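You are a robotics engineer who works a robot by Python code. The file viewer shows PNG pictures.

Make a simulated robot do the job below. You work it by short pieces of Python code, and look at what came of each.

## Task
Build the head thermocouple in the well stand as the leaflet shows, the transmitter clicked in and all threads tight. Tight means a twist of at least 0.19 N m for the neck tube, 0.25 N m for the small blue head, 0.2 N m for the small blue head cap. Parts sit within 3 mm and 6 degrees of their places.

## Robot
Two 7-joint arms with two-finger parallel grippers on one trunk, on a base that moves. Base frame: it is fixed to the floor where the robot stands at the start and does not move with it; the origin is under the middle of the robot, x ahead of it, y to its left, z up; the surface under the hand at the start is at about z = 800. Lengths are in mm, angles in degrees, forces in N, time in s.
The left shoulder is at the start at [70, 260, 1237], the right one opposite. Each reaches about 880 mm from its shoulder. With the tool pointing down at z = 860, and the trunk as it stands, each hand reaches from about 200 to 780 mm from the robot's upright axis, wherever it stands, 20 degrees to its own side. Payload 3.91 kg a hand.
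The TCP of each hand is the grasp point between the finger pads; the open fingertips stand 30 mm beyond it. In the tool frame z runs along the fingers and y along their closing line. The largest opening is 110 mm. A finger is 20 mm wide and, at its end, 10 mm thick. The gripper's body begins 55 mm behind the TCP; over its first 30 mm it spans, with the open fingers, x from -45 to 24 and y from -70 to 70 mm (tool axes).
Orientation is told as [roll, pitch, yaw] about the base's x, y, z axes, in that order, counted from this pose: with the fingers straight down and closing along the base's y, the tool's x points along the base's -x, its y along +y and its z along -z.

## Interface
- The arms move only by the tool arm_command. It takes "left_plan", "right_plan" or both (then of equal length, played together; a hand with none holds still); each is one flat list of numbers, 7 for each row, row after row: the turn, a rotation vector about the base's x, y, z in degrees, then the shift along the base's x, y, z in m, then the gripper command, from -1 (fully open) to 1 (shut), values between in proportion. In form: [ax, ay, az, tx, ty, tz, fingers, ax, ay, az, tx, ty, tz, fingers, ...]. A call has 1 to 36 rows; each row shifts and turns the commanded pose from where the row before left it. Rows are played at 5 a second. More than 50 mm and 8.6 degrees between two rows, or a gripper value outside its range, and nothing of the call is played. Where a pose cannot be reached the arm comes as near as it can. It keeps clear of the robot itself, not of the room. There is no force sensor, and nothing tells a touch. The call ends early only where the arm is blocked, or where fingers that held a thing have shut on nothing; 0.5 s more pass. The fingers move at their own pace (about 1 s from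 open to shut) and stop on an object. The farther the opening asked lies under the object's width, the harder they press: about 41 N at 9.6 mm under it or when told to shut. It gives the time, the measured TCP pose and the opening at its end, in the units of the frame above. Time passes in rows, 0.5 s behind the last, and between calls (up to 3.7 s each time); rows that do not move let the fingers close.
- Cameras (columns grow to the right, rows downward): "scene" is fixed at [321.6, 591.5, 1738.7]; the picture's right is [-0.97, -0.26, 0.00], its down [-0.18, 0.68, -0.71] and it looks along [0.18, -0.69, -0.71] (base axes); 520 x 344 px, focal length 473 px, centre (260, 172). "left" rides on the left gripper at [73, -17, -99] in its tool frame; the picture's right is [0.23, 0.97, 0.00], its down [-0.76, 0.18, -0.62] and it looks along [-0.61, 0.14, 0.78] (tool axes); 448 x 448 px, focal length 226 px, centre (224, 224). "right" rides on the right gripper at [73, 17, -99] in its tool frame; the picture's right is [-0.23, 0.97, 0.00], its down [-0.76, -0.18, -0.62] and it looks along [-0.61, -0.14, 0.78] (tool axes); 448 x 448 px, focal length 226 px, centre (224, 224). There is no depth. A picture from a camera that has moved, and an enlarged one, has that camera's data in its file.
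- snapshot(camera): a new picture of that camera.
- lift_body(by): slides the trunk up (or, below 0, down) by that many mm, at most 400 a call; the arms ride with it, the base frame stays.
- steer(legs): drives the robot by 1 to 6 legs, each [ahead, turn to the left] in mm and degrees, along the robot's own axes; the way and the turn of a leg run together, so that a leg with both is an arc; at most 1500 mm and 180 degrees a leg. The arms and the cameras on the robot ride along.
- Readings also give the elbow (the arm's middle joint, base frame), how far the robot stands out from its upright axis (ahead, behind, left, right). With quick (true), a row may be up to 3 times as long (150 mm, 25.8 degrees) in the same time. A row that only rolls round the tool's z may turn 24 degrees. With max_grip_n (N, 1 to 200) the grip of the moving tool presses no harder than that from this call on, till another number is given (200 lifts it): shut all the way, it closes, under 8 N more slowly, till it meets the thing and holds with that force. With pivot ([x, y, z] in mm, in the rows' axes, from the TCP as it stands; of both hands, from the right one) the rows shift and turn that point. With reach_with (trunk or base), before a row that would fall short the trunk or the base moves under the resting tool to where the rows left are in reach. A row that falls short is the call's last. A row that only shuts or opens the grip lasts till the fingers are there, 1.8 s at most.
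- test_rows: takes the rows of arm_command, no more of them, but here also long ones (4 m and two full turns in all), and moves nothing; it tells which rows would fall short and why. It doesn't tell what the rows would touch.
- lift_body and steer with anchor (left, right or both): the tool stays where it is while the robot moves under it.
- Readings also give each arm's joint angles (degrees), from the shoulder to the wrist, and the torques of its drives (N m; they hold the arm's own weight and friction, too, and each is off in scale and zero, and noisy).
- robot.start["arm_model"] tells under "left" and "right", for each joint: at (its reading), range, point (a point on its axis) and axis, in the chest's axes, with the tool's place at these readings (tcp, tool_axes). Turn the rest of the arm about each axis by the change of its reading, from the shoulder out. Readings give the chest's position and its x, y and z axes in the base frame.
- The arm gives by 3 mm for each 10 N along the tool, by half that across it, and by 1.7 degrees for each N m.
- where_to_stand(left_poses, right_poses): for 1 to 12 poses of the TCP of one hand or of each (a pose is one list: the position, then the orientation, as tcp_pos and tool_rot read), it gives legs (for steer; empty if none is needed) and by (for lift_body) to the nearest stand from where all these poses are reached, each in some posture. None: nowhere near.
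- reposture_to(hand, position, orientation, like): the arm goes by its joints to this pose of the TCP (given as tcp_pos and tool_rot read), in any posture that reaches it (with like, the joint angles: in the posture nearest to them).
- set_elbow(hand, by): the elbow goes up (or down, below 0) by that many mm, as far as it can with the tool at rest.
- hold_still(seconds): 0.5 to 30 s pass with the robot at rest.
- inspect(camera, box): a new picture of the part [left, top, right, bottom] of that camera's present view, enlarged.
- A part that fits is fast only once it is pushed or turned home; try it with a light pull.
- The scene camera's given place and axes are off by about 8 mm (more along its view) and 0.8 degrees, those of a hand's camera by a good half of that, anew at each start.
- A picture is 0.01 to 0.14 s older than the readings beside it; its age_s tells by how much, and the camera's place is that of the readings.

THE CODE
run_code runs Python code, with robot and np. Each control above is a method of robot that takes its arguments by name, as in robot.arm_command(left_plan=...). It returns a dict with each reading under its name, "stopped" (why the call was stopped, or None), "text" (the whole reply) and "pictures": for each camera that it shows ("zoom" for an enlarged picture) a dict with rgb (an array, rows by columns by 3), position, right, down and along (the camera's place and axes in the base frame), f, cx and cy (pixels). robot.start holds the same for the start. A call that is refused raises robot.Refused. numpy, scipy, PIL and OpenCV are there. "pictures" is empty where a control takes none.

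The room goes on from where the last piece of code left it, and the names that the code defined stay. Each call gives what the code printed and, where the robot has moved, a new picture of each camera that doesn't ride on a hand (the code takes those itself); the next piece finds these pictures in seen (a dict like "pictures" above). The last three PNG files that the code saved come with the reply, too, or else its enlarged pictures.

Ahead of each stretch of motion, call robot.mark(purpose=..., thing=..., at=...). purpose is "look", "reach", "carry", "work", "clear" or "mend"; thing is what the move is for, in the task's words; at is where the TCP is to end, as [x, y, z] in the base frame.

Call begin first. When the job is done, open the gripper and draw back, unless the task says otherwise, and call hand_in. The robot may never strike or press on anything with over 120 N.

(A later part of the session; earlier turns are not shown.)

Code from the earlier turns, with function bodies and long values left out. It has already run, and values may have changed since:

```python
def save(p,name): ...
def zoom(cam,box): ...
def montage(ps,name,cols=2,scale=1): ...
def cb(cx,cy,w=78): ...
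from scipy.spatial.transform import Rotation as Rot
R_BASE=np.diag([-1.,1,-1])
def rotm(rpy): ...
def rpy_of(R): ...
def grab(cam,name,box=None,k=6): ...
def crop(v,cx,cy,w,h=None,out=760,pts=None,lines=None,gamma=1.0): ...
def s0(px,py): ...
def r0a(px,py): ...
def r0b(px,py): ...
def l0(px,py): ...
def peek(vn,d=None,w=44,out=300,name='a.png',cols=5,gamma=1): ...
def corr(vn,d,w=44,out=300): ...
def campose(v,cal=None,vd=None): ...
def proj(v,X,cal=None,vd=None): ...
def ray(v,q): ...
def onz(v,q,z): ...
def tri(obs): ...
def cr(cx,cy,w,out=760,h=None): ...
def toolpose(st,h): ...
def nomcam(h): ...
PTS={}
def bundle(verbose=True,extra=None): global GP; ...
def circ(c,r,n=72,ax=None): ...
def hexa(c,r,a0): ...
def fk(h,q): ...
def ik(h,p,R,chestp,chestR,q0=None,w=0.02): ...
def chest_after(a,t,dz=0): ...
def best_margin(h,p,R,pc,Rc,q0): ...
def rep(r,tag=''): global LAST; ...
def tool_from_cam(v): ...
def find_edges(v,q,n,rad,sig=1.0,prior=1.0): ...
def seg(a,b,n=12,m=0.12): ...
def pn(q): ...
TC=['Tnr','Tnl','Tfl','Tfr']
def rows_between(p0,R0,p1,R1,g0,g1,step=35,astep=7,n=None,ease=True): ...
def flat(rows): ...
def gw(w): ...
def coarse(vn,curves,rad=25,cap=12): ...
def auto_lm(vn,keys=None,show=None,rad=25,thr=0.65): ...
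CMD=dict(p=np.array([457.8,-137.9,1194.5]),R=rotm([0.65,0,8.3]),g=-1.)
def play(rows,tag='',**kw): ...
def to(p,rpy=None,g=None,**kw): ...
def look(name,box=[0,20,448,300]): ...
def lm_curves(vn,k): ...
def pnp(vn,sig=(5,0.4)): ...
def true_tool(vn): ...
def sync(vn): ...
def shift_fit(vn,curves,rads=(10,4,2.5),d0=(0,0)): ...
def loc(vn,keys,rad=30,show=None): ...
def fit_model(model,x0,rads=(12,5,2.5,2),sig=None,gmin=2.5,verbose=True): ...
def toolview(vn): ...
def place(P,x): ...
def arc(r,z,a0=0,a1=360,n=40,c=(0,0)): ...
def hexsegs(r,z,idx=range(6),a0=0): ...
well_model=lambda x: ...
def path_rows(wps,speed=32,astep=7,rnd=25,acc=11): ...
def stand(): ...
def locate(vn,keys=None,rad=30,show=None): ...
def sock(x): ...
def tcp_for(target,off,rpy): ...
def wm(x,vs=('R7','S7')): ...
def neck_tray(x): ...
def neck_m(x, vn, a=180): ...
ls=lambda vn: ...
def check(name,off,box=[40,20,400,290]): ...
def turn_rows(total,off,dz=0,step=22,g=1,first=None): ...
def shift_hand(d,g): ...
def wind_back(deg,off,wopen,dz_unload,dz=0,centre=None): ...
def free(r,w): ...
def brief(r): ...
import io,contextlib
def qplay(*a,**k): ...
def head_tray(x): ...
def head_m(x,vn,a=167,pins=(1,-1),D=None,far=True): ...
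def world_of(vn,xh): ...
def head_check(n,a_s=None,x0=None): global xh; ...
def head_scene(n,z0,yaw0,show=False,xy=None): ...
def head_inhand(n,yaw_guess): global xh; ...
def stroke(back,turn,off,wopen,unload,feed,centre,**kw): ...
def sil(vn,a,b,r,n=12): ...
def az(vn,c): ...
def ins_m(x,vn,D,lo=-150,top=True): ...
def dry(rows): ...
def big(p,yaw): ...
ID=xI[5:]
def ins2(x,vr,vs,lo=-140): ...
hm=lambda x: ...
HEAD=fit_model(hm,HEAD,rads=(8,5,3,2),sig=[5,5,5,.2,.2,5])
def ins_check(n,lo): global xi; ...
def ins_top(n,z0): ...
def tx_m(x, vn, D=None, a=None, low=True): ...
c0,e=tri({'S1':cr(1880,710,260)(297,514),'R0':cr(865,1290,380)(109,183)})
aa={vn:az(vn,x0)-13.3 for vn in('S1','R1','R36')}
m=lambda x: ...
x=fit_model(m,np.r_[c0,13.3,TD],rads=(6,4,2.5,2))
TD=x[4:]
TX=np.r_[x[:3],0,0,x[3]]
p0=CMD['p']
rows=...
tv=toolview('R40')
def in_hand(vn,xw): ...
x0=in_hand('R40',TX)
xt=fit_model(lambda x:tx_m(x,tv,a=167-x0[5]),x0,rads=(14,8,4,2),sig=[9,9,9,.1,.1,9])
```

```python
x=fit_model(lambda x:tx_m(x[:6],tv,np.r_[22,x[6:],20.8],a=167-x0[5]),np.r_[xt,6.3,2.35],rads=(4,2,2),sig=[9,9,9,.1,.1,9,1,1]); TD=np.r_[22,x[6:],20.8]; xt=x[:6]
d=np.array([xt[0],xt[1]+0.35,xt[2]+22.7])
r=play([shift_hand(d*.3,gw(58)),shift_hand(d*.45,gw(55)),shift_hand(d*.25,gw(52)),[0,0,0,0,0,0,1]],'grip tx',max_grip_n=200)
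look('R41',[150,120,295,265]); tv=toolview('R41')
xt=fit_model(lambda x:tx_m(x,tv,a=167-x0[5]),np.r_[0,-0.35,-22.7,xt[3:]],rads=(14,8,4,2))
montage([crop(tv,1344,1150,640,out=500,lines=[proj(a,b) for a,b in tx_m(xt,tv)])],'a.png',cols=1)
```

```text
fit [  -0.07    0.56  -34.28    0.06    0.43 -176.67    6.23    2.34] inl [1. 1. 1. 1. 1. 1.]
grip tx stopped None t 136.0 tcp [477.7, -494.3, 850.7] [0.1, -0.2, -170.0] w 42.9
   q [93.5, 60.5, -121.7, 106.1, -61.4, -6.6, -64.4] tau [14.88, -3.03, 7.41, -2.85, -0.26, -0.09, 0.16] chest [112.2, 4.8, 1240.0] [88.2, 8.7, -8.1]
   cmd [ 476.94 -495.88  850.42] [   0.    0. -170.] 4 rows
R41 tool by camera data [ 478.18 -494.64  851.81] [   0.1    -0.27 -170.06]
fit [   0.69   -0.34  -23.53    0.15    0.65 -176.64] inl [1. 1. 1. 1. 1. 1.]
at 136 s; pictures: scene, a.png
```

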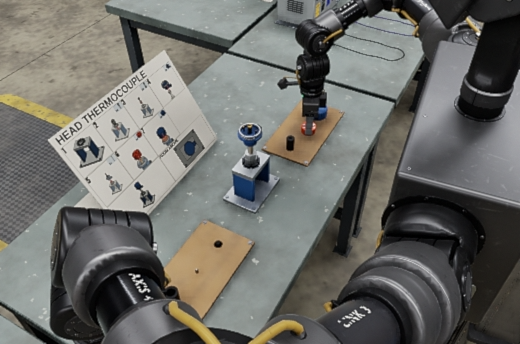

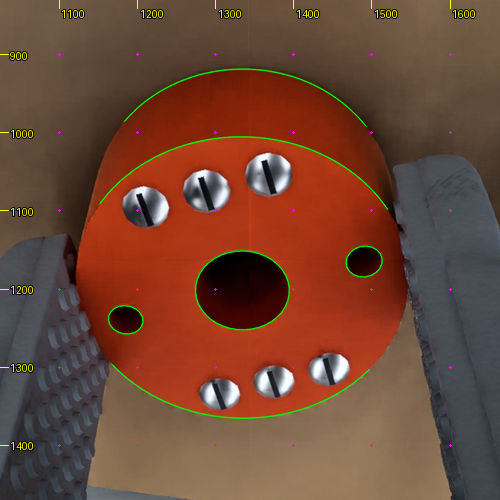

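```python
offt=xt[:3].copy(); o=[0,0,-102.4-(xt[5]+180)]
robot.mark(purpose='carry',thing='transmitter',at=[577.9,-225,1047])
CMD['p']=tcp_for(TX[:3],offt,[0,0,-170]); p0=CMD['p']; tg=tcp_for([577.5,-225.6,1026.3+20.8+6],offt,o)
rows=path_rows([([p0[0],p0[1],925],None,None),([542,-320,1092],-120,None),([tg[0],tg[1],1098],o,None),(tg,None,None)],rnd=18,speed=27,acc=8)
r=play(rows,'tx over head')
def tx_check(n,head_parts=(2,3),show=True):
    global xt
    vr,vs='R%d'%n,'S%d'%n
    look(vr,[0,0,448,300]); locate(vr,rad=25); grab('scene',vs,[205,85,290,150]); tv=toolview(vr)
    xt=fit_model(lambda x:tx_m(x,tv,a=167+176.6),xt,rads=(14,8,4,2))
    xw=world_of(vr,xt); print('tx by hand cam',xw,'true-cmd',true_tool(vr)[0]-CMD['p'])
    a=az(vs,xw)-xw[5]
    xs=fit_model(lambda x:tx_m(x,vs,a=a),xw,rads=(10,6,3),sig=[5,.02,5,.02,.02,5]); print('tx by scene (y fixed)',xs)
    ls=lambda vn:[proj(a,b) for a,b in tx_m(xw,vn)+[head_m(HEAD,vn,az(vn,HEAD)-HEAD[5])[i] for i in(1,2,3)]]
    montage([crop(vr,1344,1080,700,out=700,lines=ls(vr)),crop(vs,1500,750,260,out=700,lines=ls(vs))],'a.png')
    return xw,xs
xw,xs=tx_check(42)
```

```text
tx over head stopped None t 140.4 tcp [578.8, -223.9, 1075.6] [-0.1, 0.2, -105.6] w 42.9
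   q [119.6, 21.9, -113.5, 109.3, -69.5, 21.1, -86.6] tau [21.09, -1.89, 7.42, -5.32, -0.18, -0.14, 0.22] chest [112.2, 4.9, 1240.0] [88.2, 8.7, -8.1]
   cmd [ 578.02 -225.02 1076.63] [  -0.      0.   -105.76] 20 rows
R42 tool by camera data [ 578.88 -226.16 1076.49] [  -0.18    0.13 -105.75]
R42 pnp n 2 rms 0.1 max 0.1 d [-0.45 -1.13  0.82  0.    0.01 -0.02]
R42 ['Tnl', 'Tfl'] TRUE [ 578.68 -225.61 1075.14] [  -0.19    0.13 -105.73] true-camdata [-0.2   0.54 -1.35] [-0.    0.    0.02]
fit [   0.61   -0.33  -23.39    0.26    0.71 -176.58] inl [1. 1. 1. 1. 1. 1.]
tx by hand cam [ 578.13 -226.04 1051.75    0.79   -0.3    77.69] true-cmd [ 0.66 -0.59 -1.48]
fit [ 577.91 -226.04 1052.7     0.79   -0.3    77.63] inl [0.8 0.9 1.  0.6 1.  1. ]
tx by scene (y fixed) [ 577.91 -226.04 1052.7     0.79   -0.3    77.63]
at 140 s; pictures: scene, a.png
```

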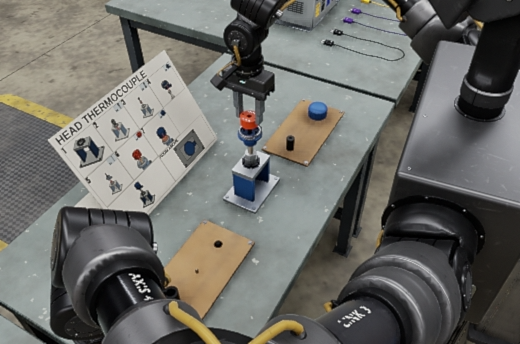

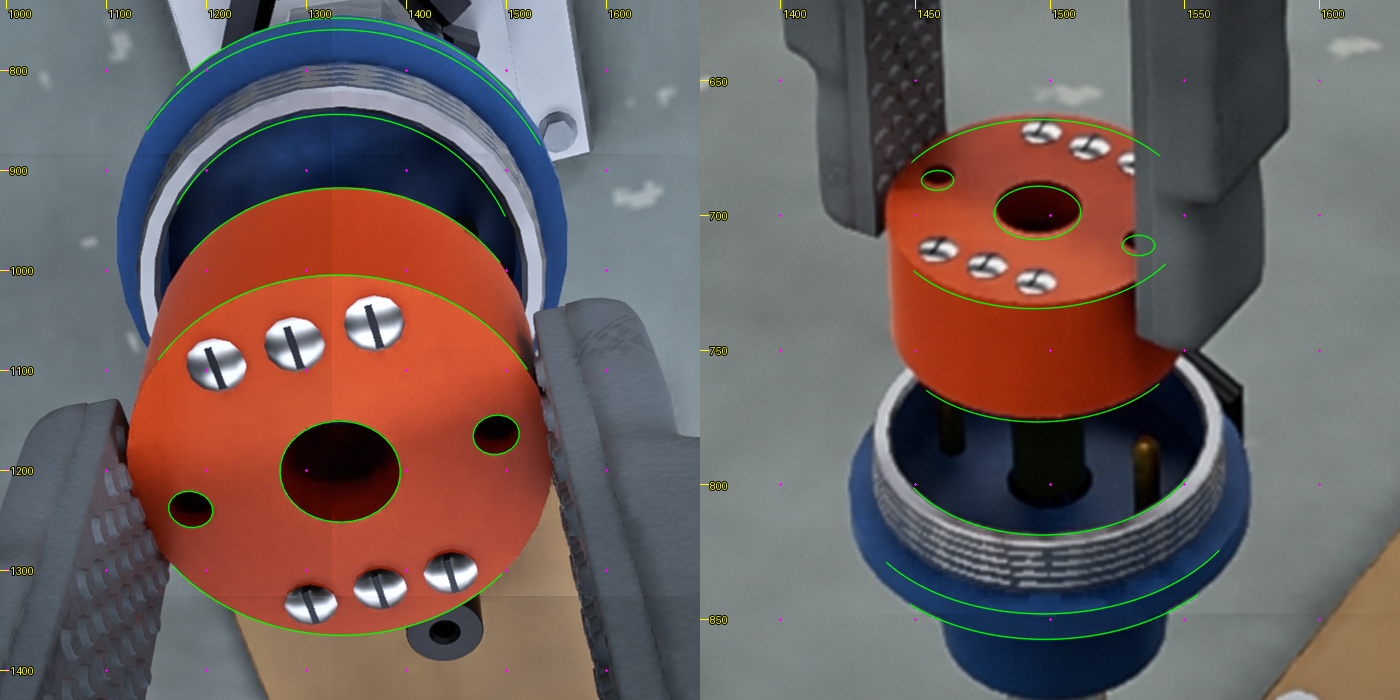

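```python
def stand_edges(vn):
    a=az(vn,[577.5,-225.6,900]); out=[]; c=np.mean([PTS[k] for k in TC],0)
    for i in range(4):
        A,B=PTS[TC[i]],PTS[TC[(i+1)%4]]
        for P,Q in((A,(A+B)/2),((A+B)/2,B)):
            d=(P+Q)/2-c
            if abs((np.degrees(np.arctan2(d[1],d[0]))-a+180)%360-180)<75: out.append((vn,seg(P,Q,12)))
    return out
def joint(n,part_s,xw,parts=(1,2,3)):
    vr='R%d'%n; fixed=[head_m(HEAD,vr,az(vr,HEAD)-HEAD[5])[i] for i in parts]+stand_edges(vr)
    d=fit_model(lambda d:[(a,b-d) for a,b in fixed]+[(a,b+d) for a,b in part_s],[0,0,0],rads=(8,4,2.5,2))
    return xw[:3]+d,true_tool(vr)[0]+d
c,p=joint(42,tx_m(xw,'S42'),xw); print('tx top',c,'tcp',p,'HEAD',HEAD)
xq=fit_model(lambda x:[('S40',arc(3.85,0)+x),('S40',arc(5.4,-1,40,180)+x)]+sil('S40',x-[0,0,3],x-[0,0,15],5.4),[578,-225.6,1026.25],sig=[5,5,.02],rads=(8,4,3))
```

```text
fit [-0.25  0.16  1.1 ] inl [1.  0.9 1.  0.  1.  1.  0.  0.8 0.9 1.  0.7 1.  1. ]
tx top [ 577.88 -225.88 1052.85] tcp [ 578.42 -225.45 1076.24] HEAD [ 577.54 -225.53 1001.63    0.13    0.13 -102.1 ]
fit [ 577.83 -225.1  1026.25] inl [0.8 0.6 0.6 1. ]
at 140 s; pictures: none, as the robot has not moved
```

```python
CMD['p']=p.copy(); p0=CMD['p']
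r=play(path_rows([(p0+[-0.2,0.45,-3],None,None),(p0+[-0.25,0.45,-13.5],None,None)],speed=3.5,acc=2.5,rnd=0.5),'tx lower')
xw,xs=tx_check(43); c,p=joint(43,tx_m(xw,'S43'),xw,parts=(2,3)); print('tx top',c,'tcp-cmd',p-CMD['p'])
```

```text
tx lower stopped None t 141.6 tcp [579.2, -225.7, 1063.1] [-0.1, 0.2, -105.6] w 42.9
   q [118.2, 21.8, -114.0, 109.5, -68.9, 19.4, -86.3] tau [20.41, -2.1, 7.96, -5.52, -0.18, -0.09, 0.16] chest [112.4, 5.1, 1240.0] [88.2, 8.7, -8.1]
   cmd [ 578.17 -225.   1062.74] [  -0.      0.   -105.76] 5 rows
R43 tool by camera data [ 579.64 -225.76 1064.  ] [  -0.08    0.1  -105.75]
R43 pnp n 2 rms 0.04 max 0.1 d [-1.26 -0.36 -0.13  0.   -0.   -0.01]
R43 ['Tnl', 'Tfl'] TRUE [ 578.71 -224.83 1063.88] [  -0.09    0.1  -105.74] true-camdata [-0.93  0.92 -0.12] [-0.01  0.    0.01]
fit [   0.61   -0.33  -23.38    0.29    0.72 -176.55] inl [1. 1. 1. 1. 1. 1.]
tx by hand cam [ 578.21 -225.28 1040.5     0.74   -0.41   77.7 ] true-cmd [0.53 0.17 1.13]
fit [ 578.18 -225.28 1040.1     0.74   -0.41   77.69] inl [0.8 0.9 1.  0.6 1.  1. ]
tx by scene (y fixed) [ 578.18 -225.28 1040.1     0.74   -0.41   77.69]
fit [-0.06 -0.01 -0.4 ] inl [0.9 1.  1.  1.  1.  1.  0.8 0.9 1.  0.6 1.  1. ]
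tx top [ 578.15 -225.29 1040.1 ] tcp-cmd [0.48 0.16 0.73]
at 142 s; pictures: scene, a.png
```

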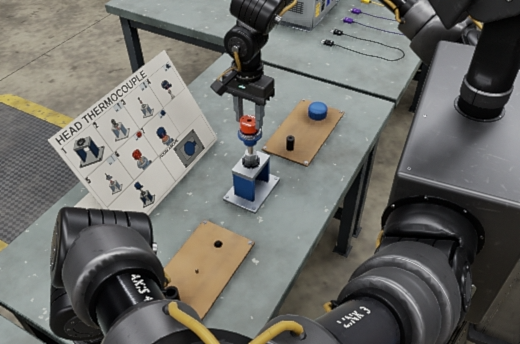

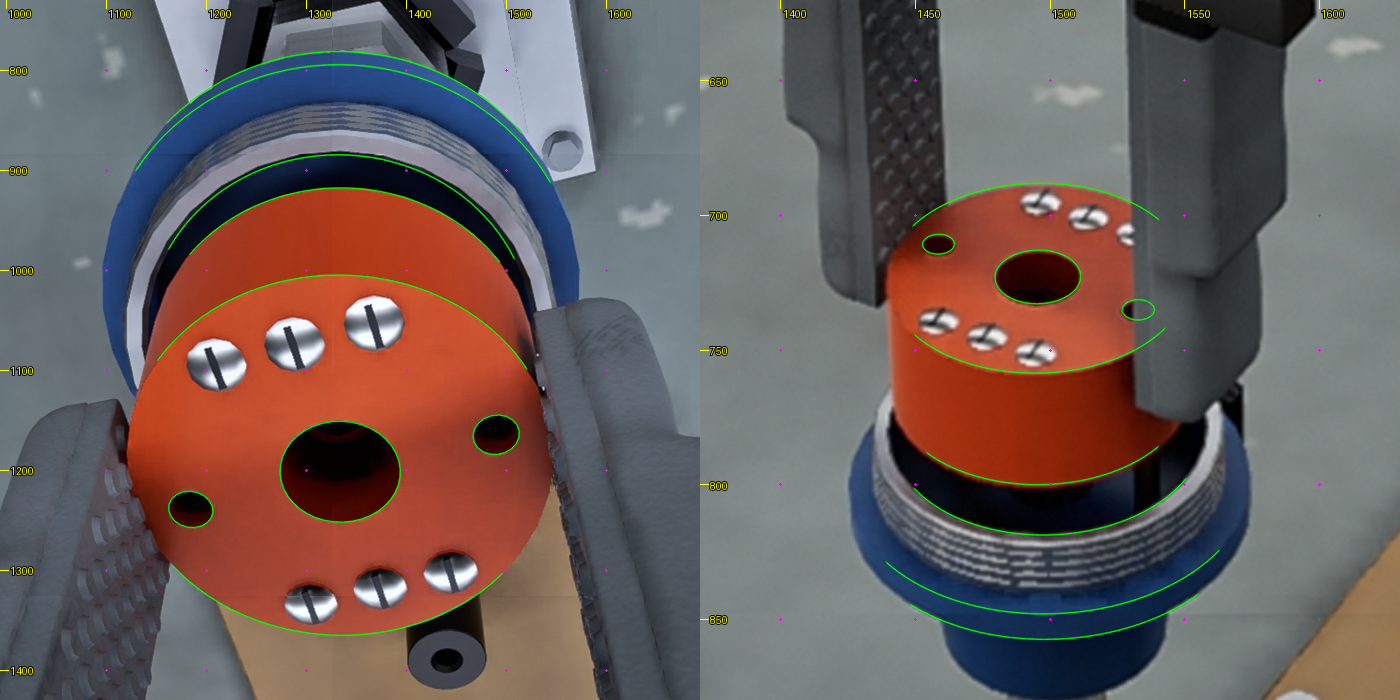

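```python
CMD['p']=p.copy(); p0=CMD['p']
r=play(path_rows([(p0+[-0.6,-0.3,-2],None,None),(p0+[-0.65,-0.3,-11],None,None)],speed=3,acc=2.5,rnd=0.5),'tx lower')
xw,xs=tx_check(44); c,p=joint(44,tx_m(xw,'S44',low=False),xw,parts=(2,3)); print('tx top',c,'tcp-cmd',p-CMD['p'])
```

```text
tx lower stopped None t 143.8 tcp [576.8, -224.3, 1051.8] [0.0, 0.2, -105.6] w 42.9
   q [116.9, 21.8, -114.3, 110.2, -68.4, 17.7, -85.7] tau [19.79, -2.33, 8.15, -4.46, -0.08, 0.15, 0.15] chest [112.5, 5.1, 1240.0] [88.2, 8.7, -8.1]
   cmd [ 578.   -225.14 1052.48] [  -0.      0.   -105.76] 5 rows
R44 tool by camera data [ 577.36 -224.07 1051.63] [  -0.02    0.14 -105.66]
R44 pnp n 2 rms 0.0 max 0.0 d [-0.12  0.61  0.37 -0.   -0.    0.  ]
R44 ['Tnl', 'Tfl'] TRUE [ 576.91 -224.63 1051.72] [  -0.02    0.14 -105.66] true-camdata [-0.45 -0.56  0.09] [-0. -0. -0.]
fit [   0.43   -0.29  -23.08    0.48    0.98 -176.42] inl [0.9 1.  1.  1.  1.  0.6]
tx by hand cam [ 576.53 -224.91 1028.64    0.95   -0.74   77.91] true-cmd [-1.09  0.51 -0.76]
fit [ 576.36 -224.91 1028.09    0.95   -0.74   77.97] inl [0.8 0.9 1.  0.6 1.  1. ]
tx by scene (y fixed) [ 576.36 -224.91 1028.09    0.95   -0.74   77.97]
fit [-0.1  -0.05 -0.63] inl [0.2 0.2 1.  1.  1.  1.  0.8 0.9 1.  0.6 1. ]
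tx top [ 576.43 -224.96 1028.01] tcp-cmd [-1.19  0.46 -1.39]
at 144 s; pictures: scene, a.png
```

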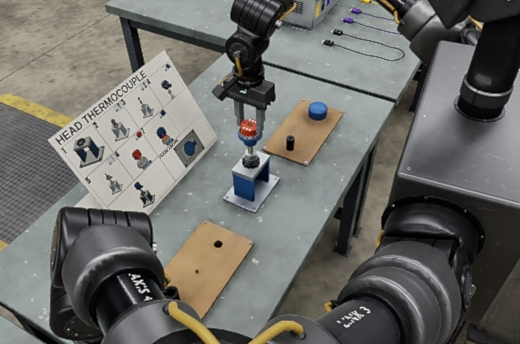

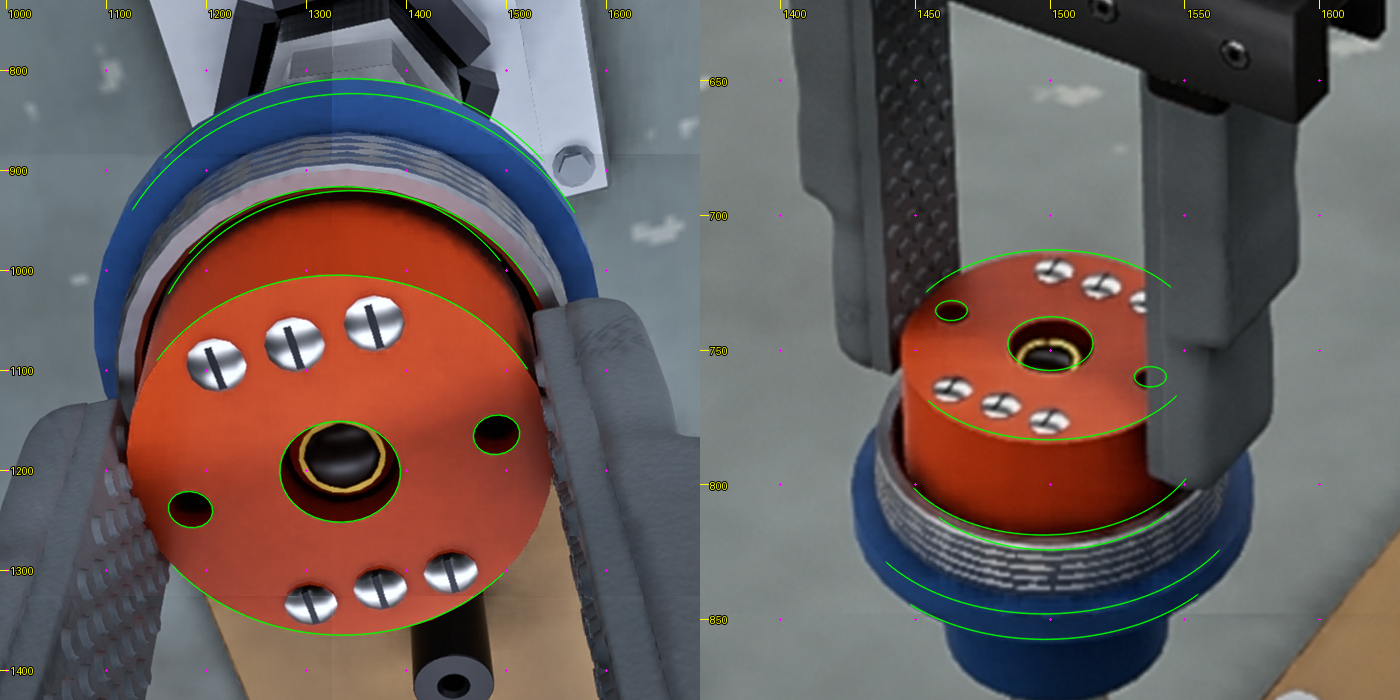

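```python
robot.mark(purpose='work',thing='transmitter',at=[578,-225.2,1046])
r=play([[0,0,0,0.0003,-0.00015,-0.0025,1]]*2+[[0,0,0,0,0,-0.0025,1]]*2,'tx press')
def tx_scene(n,z0,show=False):
    global xt
    vs='S%s'%n; grab('scene',vs,[205,95,290,150]); x0=np.array([577.3,-225.45,z0,0,0,77.8]); a=az(vs,x0)-77.8
    x=fit_model(lambda x:tx_m(x,vs,a=a,low=False),x0,rads=(14,8,4,3),sig=[5,.02,9,.02,.02,5])
    with contextlib.redirect_stdout(io.StringIO()): look('R%s'%n,[150,120,295,265])
    tv=toolview('R%s'%n); xt=fit_model(lambda x:tx_m(x,tv,a=167+176.6,low=False),xt,rads=(14,8,4,2))
    print('   top z',round(x[2],2),'gap to floor',round(x[2]-20.9-HEAD[2],2),'preload mm',round(x[2]-xt[2]-CMD['p'][2],2))
    montage([crop(tv,1344,1100,640,out=560),crop(vs,1500,780,200,out=560,lines=[proj(a,b) for a,b in tx_m(x,vs,low=False)])],'a.png')
    return x
x=tx_scene(45,1024)
```

```text
tx press stopped None t 144.9 tcp [578.1, -224.5, 1045.6] [0.4, 0.0, -105.6] w 42.9
   q [116.2, 21.4, -114.5, 110.0, -68.3, 16.8, -85.7] tau [15.65, -3.85, 6.11, -3.69, 0.36, 0.31, 0.19] chest [110.6, 5.1, 1240.9] [88.3, 8.7, -8.1]
   cmd [ 578.6  -225.44 1042.48] [  -0.      0.   -105.76] 4 rows
fit [ 577.   -225.45 1022.42   -0.     -0.     77.2 ] inl [0.8 0.9 1.  0.6 1. ]
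fit [   0.64   -0.33  -23.45    0.27    0.29 -176.53] inl [1.  1.  0.8 1.  1. ]
   top z 1022.42 gap to floor -0.11 preload mm 3.39
at 145 s; pictures: scene, a.png
```

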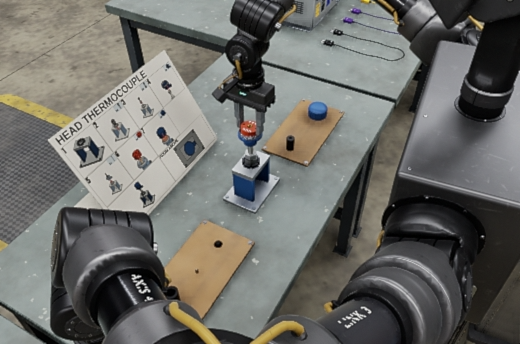

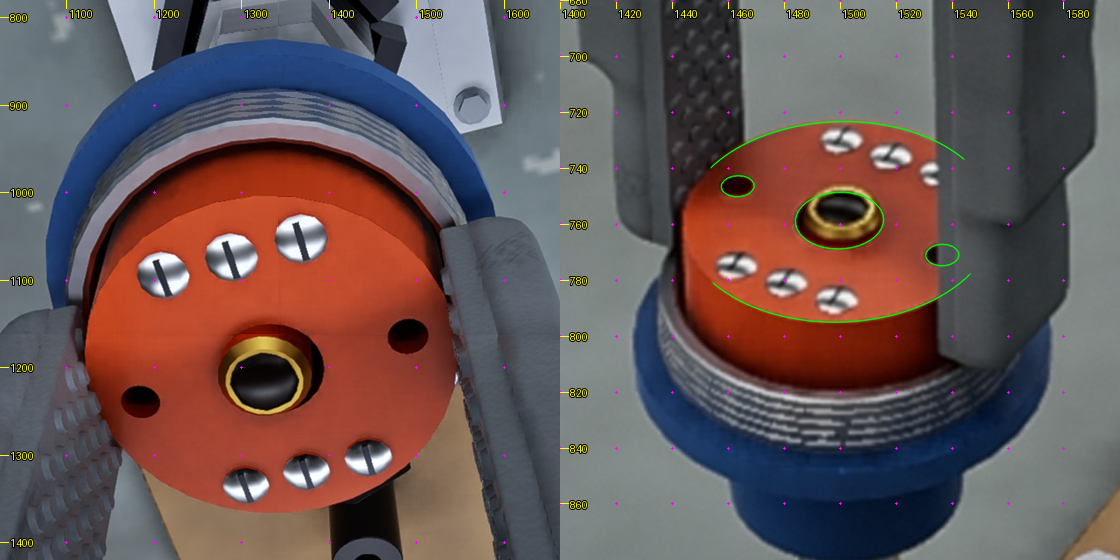

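```python
r=play([[0,0,0,0,0,-0.002,1]]*3,'tx press'); x=tx_scene(46,1022.4)
def head_z(vs):
    return fit_model(lambda x:[head_m(x,vs,210)[i] for i in(2,3)]+[(vs,place(arc(16.7,-29.2,160,260),x))],HEAD,rads=(14,8,4,3),sig=[5,.02,9,.02,.02,.1])
head_z('S46')
r=play([[0,0,0,0,0,0.004,1]]*2+[[0,0,0,0,0,0.0025,1]]*2,'tx pull'); x=tx_scene(47,1024); head_z('S47')
```

```text
tx press stopped None t 145.7 tcp [578.3, -224.6, 1045.4] [0.6, -0.1, -105.7] w 42.9
   q [116.1, 21.5, -114.5, 109.8, -68.3, 16.6, -85.9] tau [8.74, -4.21, 3.05, -2.68, 0.67, 0.25, 0.16] chest [108.9, 5.4, 1241.3] [88.3, 8.7, -8.1]
   cmd [ 578.6  -225.44 1036.48] [  -0.      0.   -105.76] 3 rows
fit [ 577.01 -225.45 1022.16   -0.     -0.     77.06] inl [0.8 0.9 1.  0.6 1. ]
fit [   0.61   -0.32  -23.38    0.24    0.16 -176.49] inl [1.  1.  0.8 1.  1. ]
   top z 1022.16 gap to floor -0.37 preload mm 9.06
fit [ 577.05 -225.53 1000.99    0.12    0.13 -102.1 ] inl [0.7 1.  1. ]
tx pull stopped None t 146.9 tcp [578.4, -224.2, 1046.0] [0.2, 0.0, -105.5] w 42.8
   q [116.3, 21.6, -114.3, 110.1, -68.5, 16.9, -85.6] tau [23.03, -2.92, 9.85, -5.43, -0.06, 0.15, 0.09] chest [112.2, 4.0, 1241.0] [88.2, 8.7, -8.1]
   cmd [ 578.6  -225.44 1049.48] [  -0.      0.   -105.76] 4 rows
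fit [ 577.63 -225.45 1022.38   -0.      0.     77.59] inl [0.8 0.9 1.  0.8 1. ]
fit [   0.63   -0.31  -23.29    0.01    0.15 -176.46] inl [1.  1.  0.8 1.  1. ]
   top z 1022.38 gap to floor -0.15 preload mm -3.8
fit [ 577.6  -225.53 1001.2     0.12    0.13 -102.1 ] inl [0.6 0.9 1. ]
at 147 s; pictures: scene, a.png
```

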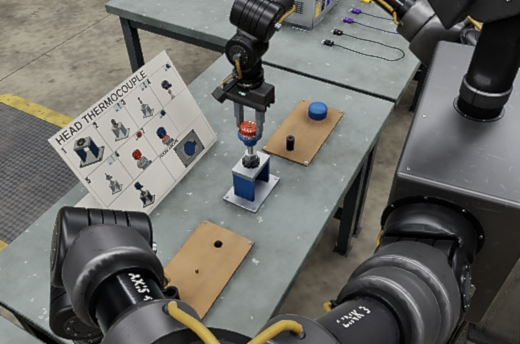

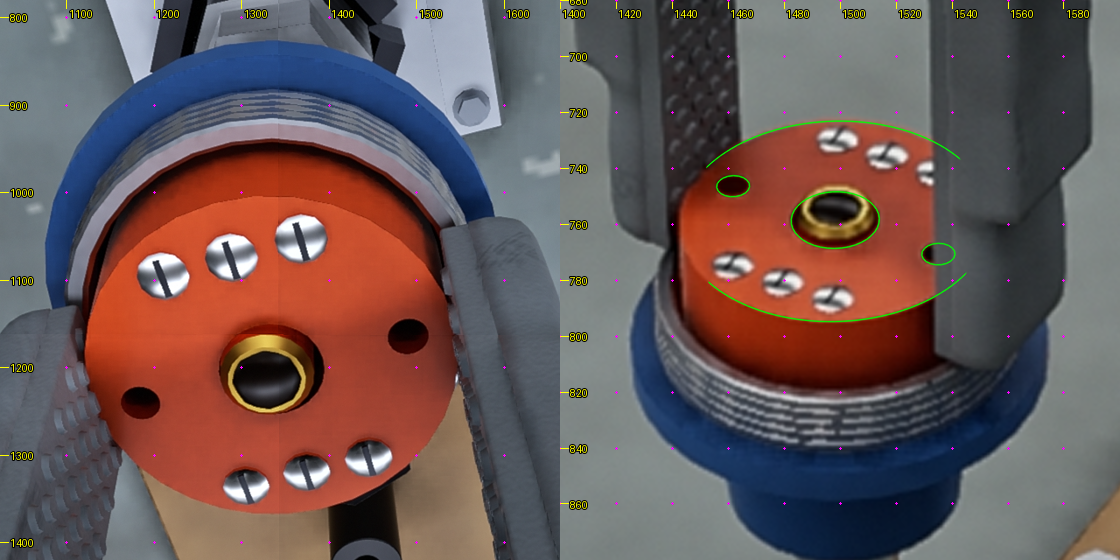

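```python
def cap_m(x,vn,D,a=None,parts=(0,1)):
    # origin: centre of the lower edge; D: r bottom, r shoulder, h shoulder
    a=az(vn,x)-x[5] if a is None else a
    c=[arc(D[0],0,a-60,a+60),arc(D[1],D[2],a-70,a+70)]
    return [(vn,place(c[i],x)) for i in parts]
vs=('S1','R0','R40')
m=lambda x:sum([cap_m(np.r_[x[:3],0,0,0],vn,x[3:]) for vn in vs[:2]],[])+sum([sil(vn,x[:3]+[0,0,3],x[:3]+[0,0,20],x[3]) for vn in vs[:2]],[])
xc=fit_model(m,[463.5,-582,806.3,30,30,25],rads=(14,8,4,3,2),sig=[5,5,.3,2,2,5])
montage([crop(vn,*proj(vn,xc[:3]+[0,0,14]).round(),w,out=520,gamma=0.7,lines=[proj(a,b) for a,b in cap_m(np.r_[xc[:3],0,0,0],vn,xc[3:])]) for vn,w in zip(vs,(160,240,1000))],'a.png',cols=3)
```

```text
fit [ 464.46 -581.12  806.81   30.06   29.59   26.47] inl [1.  1.  1.  1.  1.  1.  1.  0.5]
at 147 s; pictures: a.png
```

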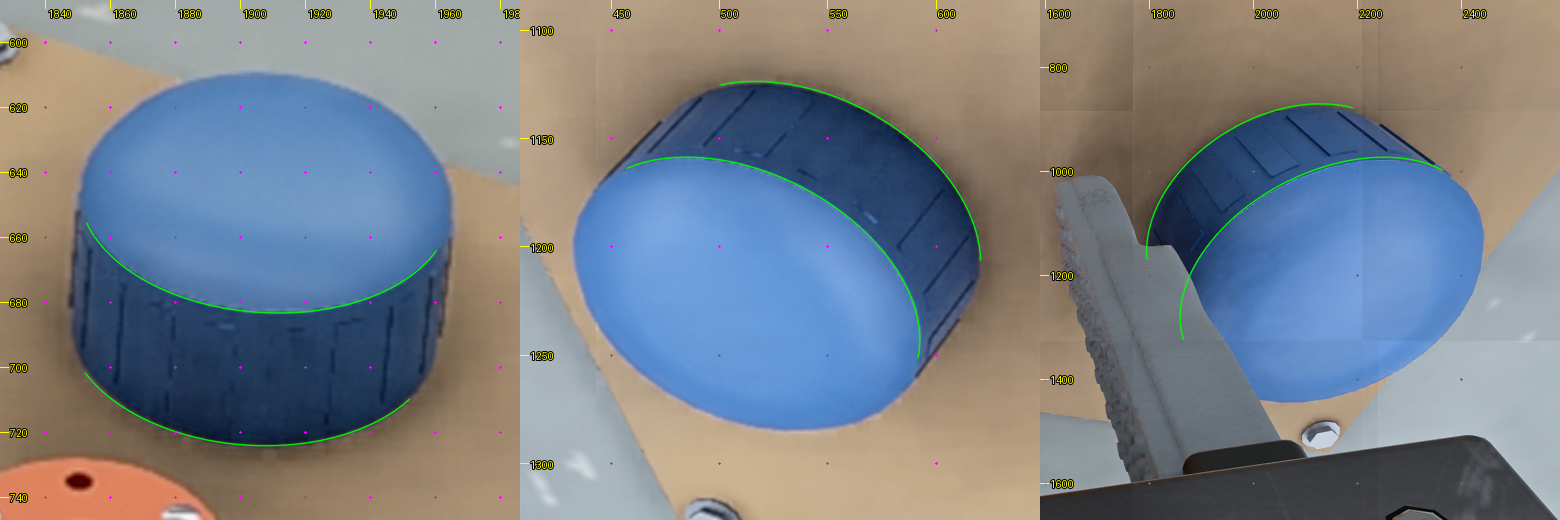

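```python
CD=xc[3:]; CAP=np.r_[xc[:3],0,0,0]
robot.mark(purpose='clear',thing='transmitter',at=[578,-225,1085])
r=qplay([[0,0,0,0,0,-0.0032,1],[0,0,0,0,0,0,gw(60)]],'release')
robot.mark(purpose='reach',thing='small blue head cap',at=[464.5,-581.1,843])
p0=CMD['p']
rows=path_rows([([p0[0],p0[1],1092],None,gw(66)),([540,-345,1070],None,gw(80)),([CAP[0],CAP[1],935],-100,None),([CAP[0],CAP[1],866],None,None)],rnd=22,speed=28,acc=9)
print(robot.test_rows(right_plan=flat(rows))['text'])
r=play(rows,'to cap')
look('R48',[0,0,448,300]); locate('R48',rad=40); tv=toolview('R48')
x0=in_hand('R48',CAP); x0[3:]=0; print('predicted',x0)
def cap_h(x,vn,D=None,a=167,far=True):
    D=CD if D is None else D
    return cap_m(x,vn,D,a)+([(vn,place(arc(D[1],D[2],a+120,a+240),x))] if far else [])
xk=fit_model(lambda x:cap_h(x,tv),x0,rads=(14,8,4,2),sig=[9,9,.3,.1,.1,.1])
grab('scene','S48',[205,95,290,150])
montage([crop(tv,1344,1100,800,out=600,gamma=0.8,lines=[proj(a,b) for a,b in cap_h(xk,tv)]),crop('S48',1500,800,200,out=600)],'a.png')
```

```text
yaw -105.5 cmd -105.8 w 59.7 tau7 0.11 q7 -85.6 z 1045.5 None
every row is in reach
to cap stopped None t 153.0 tcp [463.5, -580.5, 864.2] [0.2, 0.1, -100.0] w 77.8
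   q [97.9, 68.0, -124.9, 97.1, -61.3, -0.9, -149.9] tau [13.37, -4.5, 7.84, -3.76, -0.16, -0.05, 0.08] chest [110.3, 4.6, 1243.7] [88.2, 8.7, -8.1]
   cmd [ 464.46 -581.12  866.  ] [   0.    0. -100.] 22 rows
R48 tool by camera data [ 463.97 -580.27  864.91] [  0.21   0.02 -99.99]
R48 pnp n 1 rms 0.01 max 0.0 d [-2.75 -0.22 -0.62  0.   -0.01  0.  ]
R48 ['RTnr'] TRUE [ 461.64 -578.67  865.25] [   0.2     0.02 -100.  ] true-camdata [-2.34  1.6   0.34] [-0.01  0.   -0.01]
predicted [  1.95   3.   -58.45   0.     0.     0.  ]
fit [  1.64   2.49 -57.68  -0.04  -0.16  -0.  ] inl [0.8 0.3 0.2]
at 153 s; pictures: scene, a.png
```

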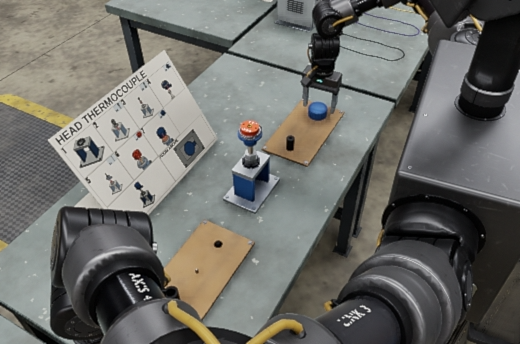

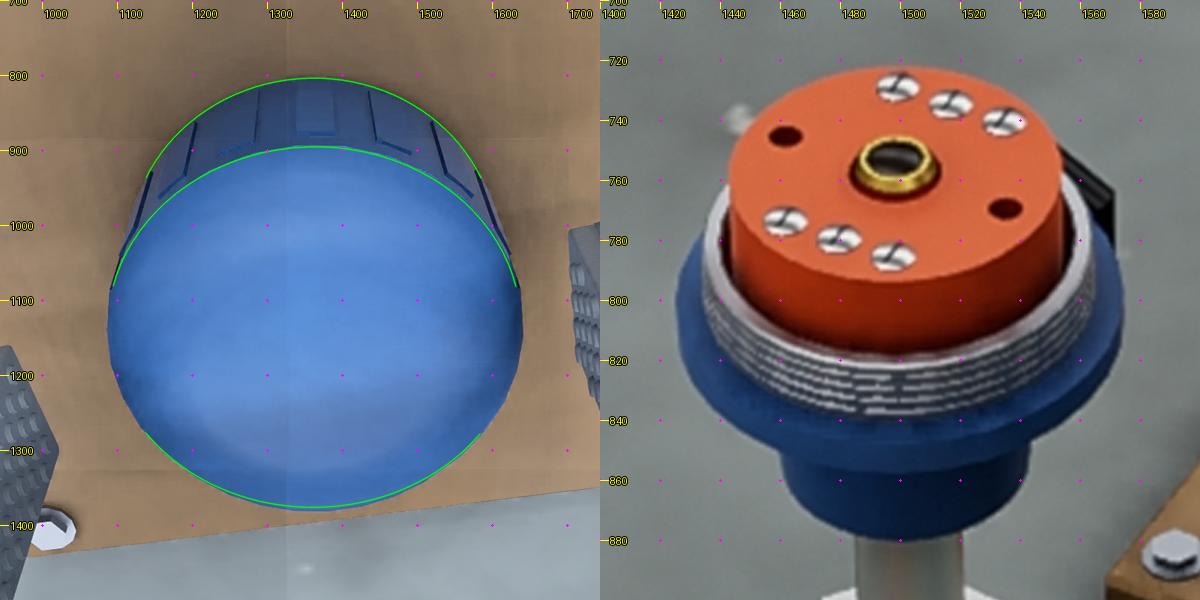

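```python
x=fit_model(lambda x:cap_h(np.r_[x[:3],0,0,0],tv,np.r_[30.06,x[3:]]),np.r_[xk[:2],-58.1,30,26.4],rads=(6,4,2),sig=[9,9,.2,1,1]); CD=np.r_[30.06,x[3:]]
d=np.array([x[0],x[1]+0.33,x[2]+37])
r=play([shift_hand(d*a,gw(w)) for a,w in((.15,77),(.3,75),(.3,72),(.18,70),(.07,68))]+[[0,0,0,0,0,0,1]],'grip cap',max_grip_n=24)
look('R49',[150,120,295,290]); tv=toolview('R49')
xk=fit_model(lambda x:cap_h(x,tv),[0,-0.33,-37,0,0,0],rads=(20,10,4,2),sig=[9,9,9,.1,.1,.1])
montage([crop(tv,1344,1200,820,out=560,gamma=0.8,lines=[proj(a,b) for a,b in cap_h(xk,tv)])],'a.png',cols=1)
hh=fit_model(lambda x:[head_m(x,'S48',210)[i] for i in(1,2,3)]+tx_m(x+[0,0,20.9,0,0,0],'S48',a=210,low=False),HEAD,rads=(8,4,3),sig=[5,5,.05,.02,.02,5])
```

```text
fit [  1.83   2.61 -58.15  30.04  27.03] inl [0.8 0.8 0.4]
grip cap stopped None t 155.0 tcp [467.2, -582.0, 844.4] [0.1, -0.2, -99.9] w 58.0
   q [94.5, 66.5, -125.0, 94.5, -58.1, -1.1, -150.9] tau [14.86, -3.88, 7.09, -3.39, -0.21, -0.14, 0.16] chest [110.3, 4.7, 1243.7] [88.2, 8.7, -8.1]
   cmd [ 467.05 -583.43  844.85] [   0.    0. -100.] 6 rows
R49 tool by camera data [ 466.18 -581.64  844.38] [   0.17   -0.1  -100.06]
fit [ -0.92  -0.4  -36.29  -0.02  -0.16   0.  ] inl [0.7 0.5 0.4]
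fit [ 577.62 -225.74 1001.64    0.12    0.13 -102.35] inl [0.7 0.7 0.9 1.  1.  1.  1.  1. ]
at 155 s; pictures: scene, a.png
```

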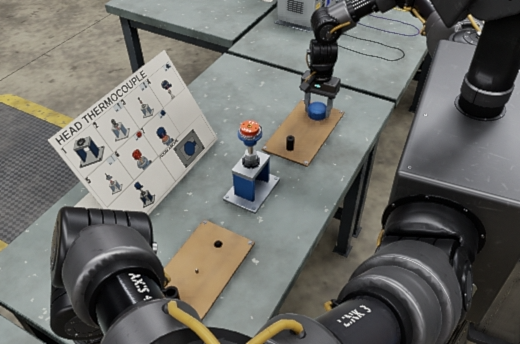

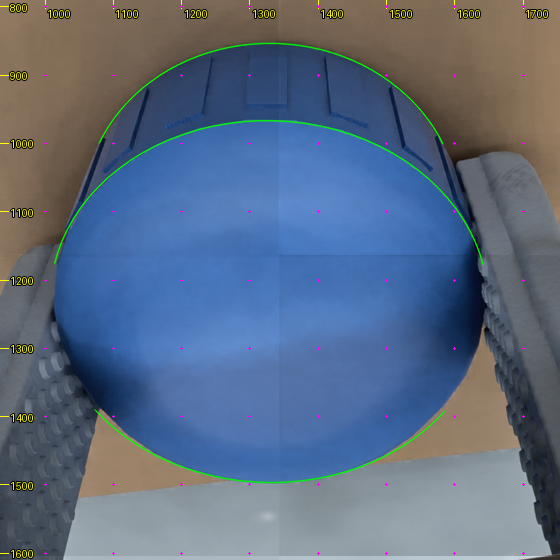

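```python
HEAD=np.array([577.58,-225.65,1001.65,0,0,-102.35])
offk=xk[:3].copy(); o=[0,0,-32]
robot.mark(purpose='carry',thing='small blue head cap',at=[578.5,-225.8,1042])
CMD['p']=tcp_for(CAP[:3],offk,[0,0,-100])+[1,0,0.5]; p0=CMD['p']; tg=tcp_for([HEAD[0],HEAD[1],1033],offk,o)
rows=path_rows([([p0[0],p0[1],915],None,None),([540,-335,1085],-45,None),([tg[0],tg[1],1092],o,None),(tg,None,None)],rnd=18,speed=28,acc=8)
print(robot.test_rows(right_plan=flat(rows))['text'])
r=play(rows,'cap over head')
def cap_check(n,parts=(2,3)):
    global xk
    vr,vs='R%d'%n,'S%d'%n
    look(vr,[0,0,448,300]); locate(vr,rad=25); grab('scene',vs,[205,85,290,150]); tv=toolview(vr)
    xk=fit_model(lambda x:cap_h(x,tv),xk,rads=(14,8,4,2),sig=[9,9,9,.1,.1,.1])
    xw=world_of(vr,xk); print('cap by hand cam',xw)
    c,p=joint(n,cap_m(xw,vs,CD),xw,parts); print('cap bottom',c,'tcp-cmd',p-CMD['p'])
    ls=lambda vn:[proj(a,b) for a,b in cap_m(xw,vn,CD)+[head_m(HEAD,vn,az(vn,HEAD)-HEAD[5])[i] for i in(2,3)]]
    montage([crop(vr,1344,1100,850,out=640,gamma=.8,lines=ls(vr)),crop(vs,1500,750,260,out=640,gamma=.8,lines=ls(vs))],'a.png')
    return c,p
c,p=cap_check(50)
```

```text
every row is in reach
cap over head stopped None t 160.7 tcp [579.7, -228.1, 1068.8] [0.3, 0.1, -31.8] w 58.0
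   q [120.0, 21.7, -115.6, 109.7, -67.4, 20.6, -160.1] tau [20.07, -2.1, 8.41, -5.21, -0.21, -0.23, 0.17] chest [112.0, 3.9, 1241.5] [88.2, 8.7, -8.1]
   cmd [ 578.57 -225.8  1069.29] [  0.   0. -32.] 22 rows
R50 tool by camera data [ 579.35 -227.09 1069.62] [  0.27   0.08 -32.02]
R50 pnp n 7 rms 0.27 max 0.4 d [-1.56 -0.55 -0.92 -0.02  0.05 -0.04]
R50 ['Tnr', 'Tnl', 'Tfl', 'LTfr', 'RTfl', 'RTfr', 'RTnl'] TRUE [ 577.64 -227.43 1070.03] [  0.28   0.05 -31.96] true-camdata [-1.7  -0.34  0.4 ] [ 0.01 -0.03  0.06]
fit [ -0.87  -0.4  -36.39  -0.05  -0.26   0.  ] inl [0.7 0.6 0.4]
cap by hand cam [ 576.76 -227.14 1033.64    0.09   -0.3   -31.96]
fit [ 0.17 -0.14 -0.93] inl [0.8 1.  1.  1.  0.1 0.8 0.8]
cap bottom [ 576.94 -227.28 1032.71] tcp-cmd [-0.75 -1.77 -0.19]
at 161 s; pictures: scene, a.png
```

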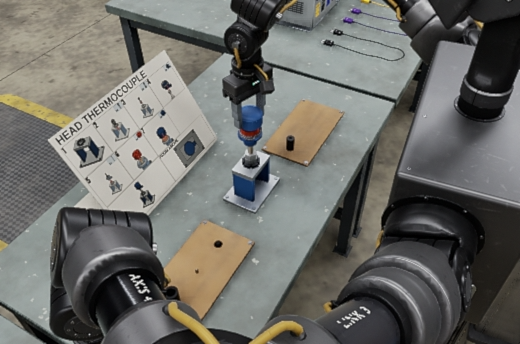

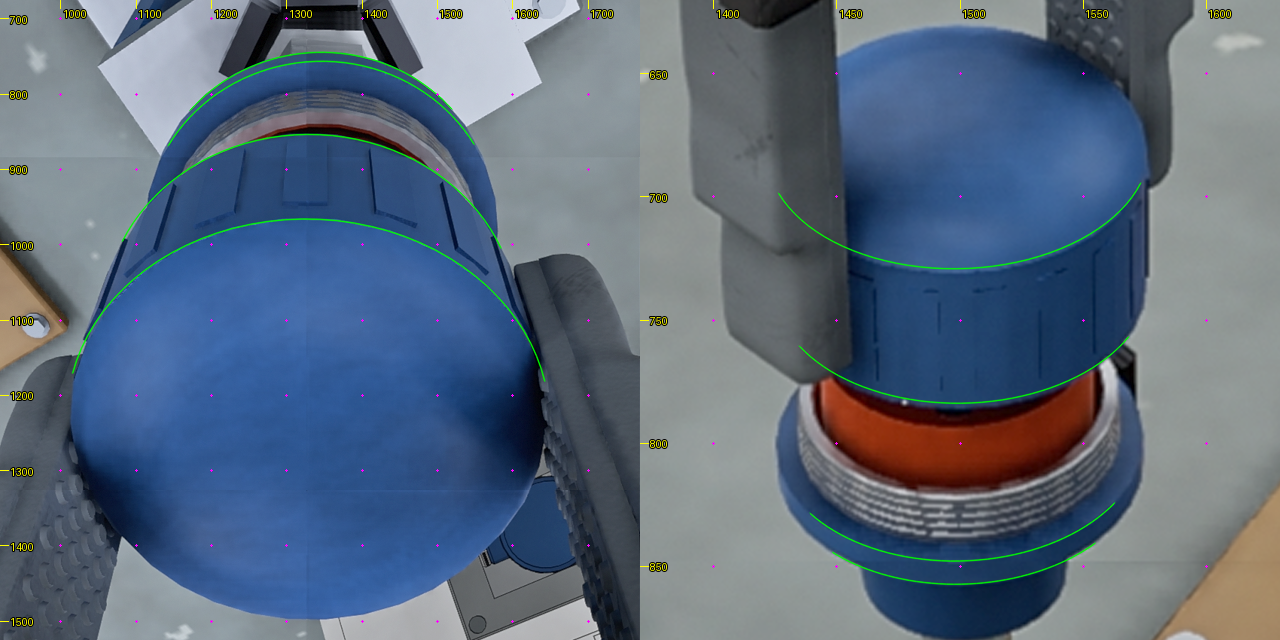

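```python
CMD['p']=p.copy(); p0=CMD['p']
r=play(path_rows([(p0+[0.6,1.5,-6],None,None),(p0+[0.6,1.5,-18.5],None,None)],speed=5,acc=3,rnd=1),'cap lower')
c,p=cap_check(51)
```

```text
cap lower stopped None t 162.3 tcp [579.5, -225.2, 1050.4] [0.3, 0.1, -31.8] w 58.0
   q [117.9, 21.3, -116.2, 109.7, -66.6, 18.3, -159.7] tau [20.6, -3.2, 8.4, -5.55, -0.2, -0.2, 0.17] chest [111.9, 4.0, 1241.5] [88.2, 8.7, -8.1]
   cmd [ 578.42 -226.07 1050.6 ] [  0.   0. -32.] 6 rows
R51 tool by camera data [ 579.77 -225.49 1050.79] [  0.29   0.02 -32.  ]
R51 pnp n 7 rms 0.29 max 0.5 d [-1.6  -0.31 -1.29  0.01 -0.   -0.01]
R51 ['Tnr', 'Tnl', 'Tfl', 'LTfr', 'RTfl', 'RTfr', 'RTnl'] TRUE [ 577.89 -225.88 1051.59] [  0.28   0.03 -31.99] true-camdata [-1.88 -0.39  0.8 ] [-0.    0.01  0.  ]
fit [ -0.9   -0.32 -36.28  -0.06  -0.3    0.  ] inl [0.7 0.6 0.4]
cap by hand cam [ 577.04 -225.51 1015.31    0.04   -0.35  -31.99]
fit [ 0.19 -0.14 -0.71] inl [1.  0.9 1.  1.  0.  0.8 0.8]
cap bottom [ 577.22 -225.66 1014.6 ] tcp-cmd [-0.34  0.04  0.28]
at 162 s; pictures: scene, a.png
```

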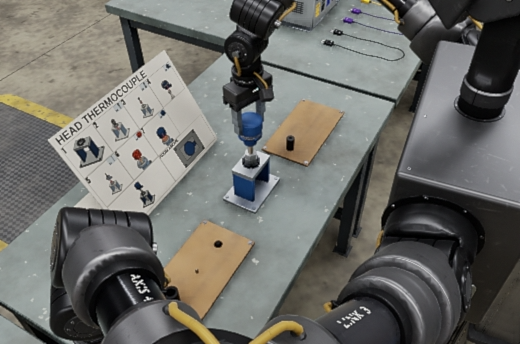

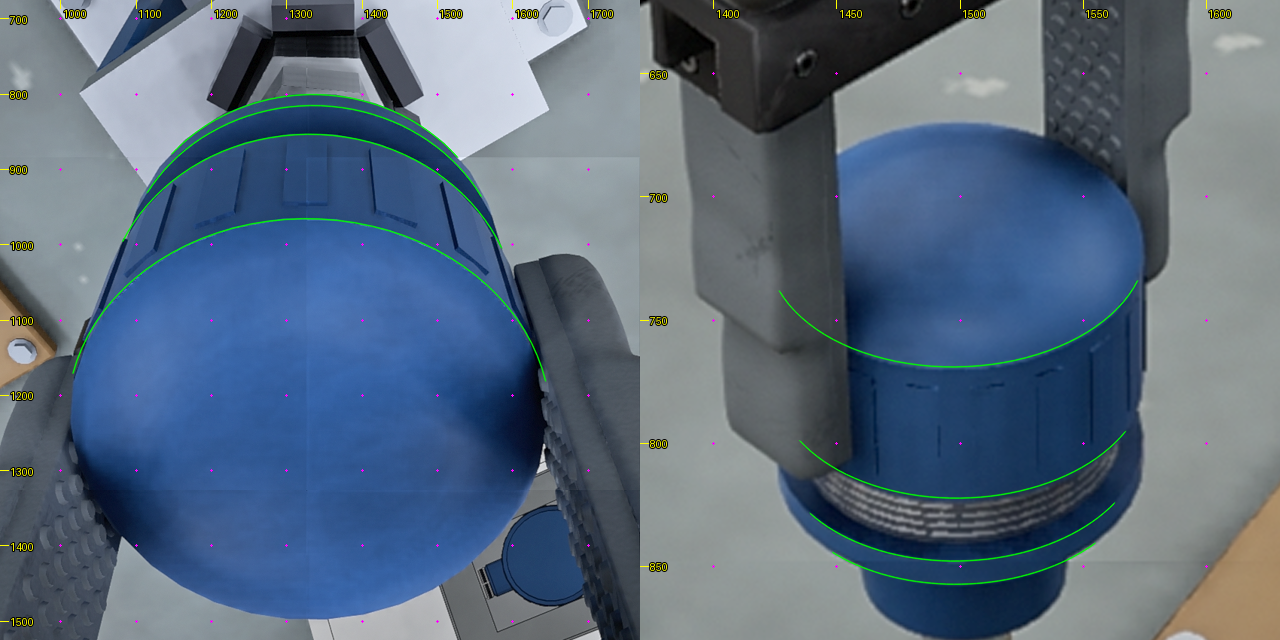

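```python
CMD['p']=p.copy(); p0=CMD['p']
r=play(path_rows([(p0+[0.4,0,-3],None,None),(p0+[0.4,0,-10.5],None,None)],speed=3,acc=2.5,rnd=.5),'cap on')
def cap_scene(n,z0):
    vs='S%s'%n; grab('scene',vs,[205,95,290,150])
    x=fit_model(lambda x:cap_m(np.r_[x[0],x[1],x[2],0,0,0],vs,CD,107.6)+[(vs,arc(30,-5,60,155)+[x[0],x[1],HEAD[2]]),(vs,arc(16.7,-29.2,60,155)+[x[0],x[1],HEAD[2]])],[HEAD[0],HEAD[1],z0],rads=(10,6,4,3))
    print('   gap',round(x[2]-HEAD[2],2),'preload',round(x[2]-offk[2]-CMD['p'][2],2))
    with contextlib.redirect_stdout(io.StringIO()): look('R%s'%n,[150,110,295,255])
    montage([crop('R%s'%n,1330,1000,700,500,out=700,gamma=.8),crop(vs,1500,810,200,143,out=700,gamma=.7,pts=[proj(vs,x+[-9.1,28.6,0])])],'a.png')
    return x
x=cap_scene(52,1007)
```

```text
cap on stopped None t 163.5 tcp [580.8, -226.0, 1045.2] [0.0, -0.1, -31.8] w 58.0
   q [117.1, 21.1, -116.5, 109.5, -66.4, 17.5, -159.9] tau [15.05, -2.92, 5.39, -4.81, 0.21, 0.01, -0.02] chest [109.5, 5.2, 1241.3] [88.3, 8.7, -8.1]
   cmd [ 578.47 -226.03 1040.38] [  0.   0. -32.] 5 rows
fit [ 577.36 -225.38 1008.56] inl [0.8 0.8 0.9 1. ]
   gap 6.91 preload 4.47
at 164 s; pictures: scene, a.png
```

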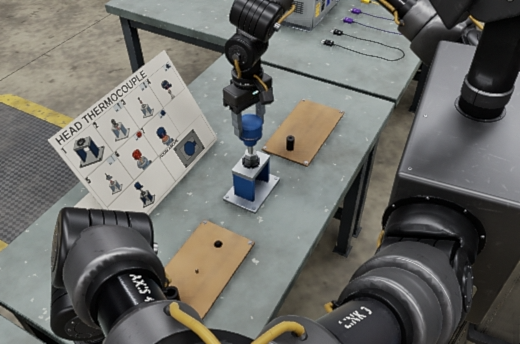

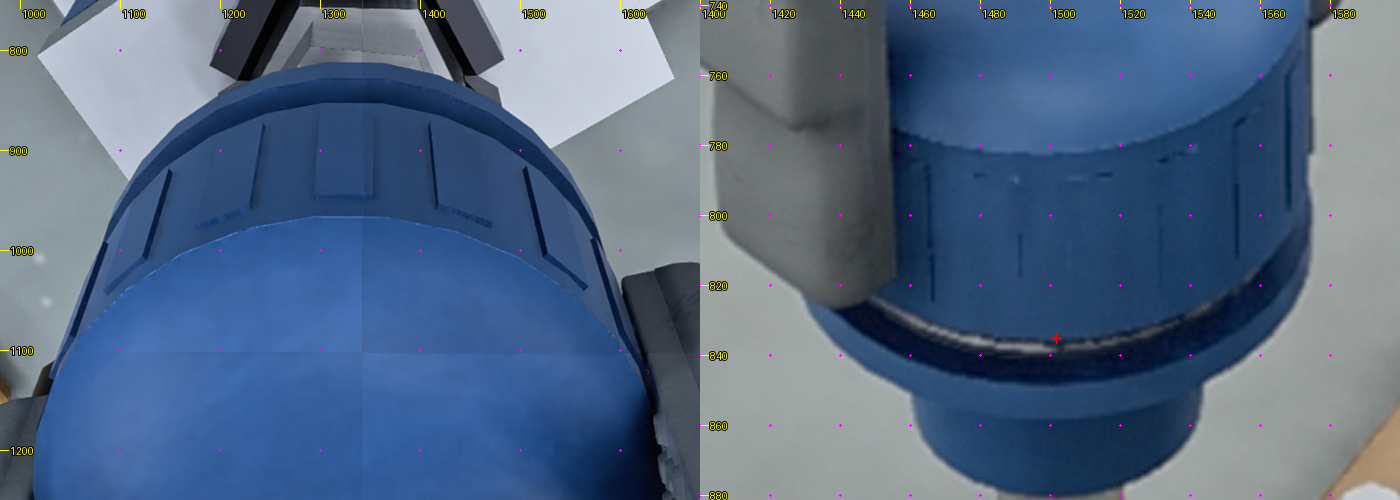

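```python
robot.mark(purpose='work',thing='small blue head cap',at=[578,-225.7,1038])
r=play(turn_rows(-322,offk,dz=0,step=23.5),'turn')
x=cap_scene(53,1006.7)
```

```text
turn stopped None t 166.9 tcp [581.0, -225.0, 1043.7] [0.2, -0.1, 6.6] w 58.0
   q [114.2, 22.1, -111.8, 108.9, -71.0, 16.2, 160.9] tau [17.6, -1.83, 6.67, -4.37, -0.39, -0.14, 0.21] chest [111.9, 4.6, 1240.5] [88.2, 8.7, -8.1]
   cmd [ 578.35 -225.39 1040.38] [0. 0. 6.] 15 rows
fit [ 577.47 -225.63 1006.93] inl [0.8 0.7 0.8 1. ]
   gap 5.28 preload 2.84
at 167 s; pictures: scene, a.png
```

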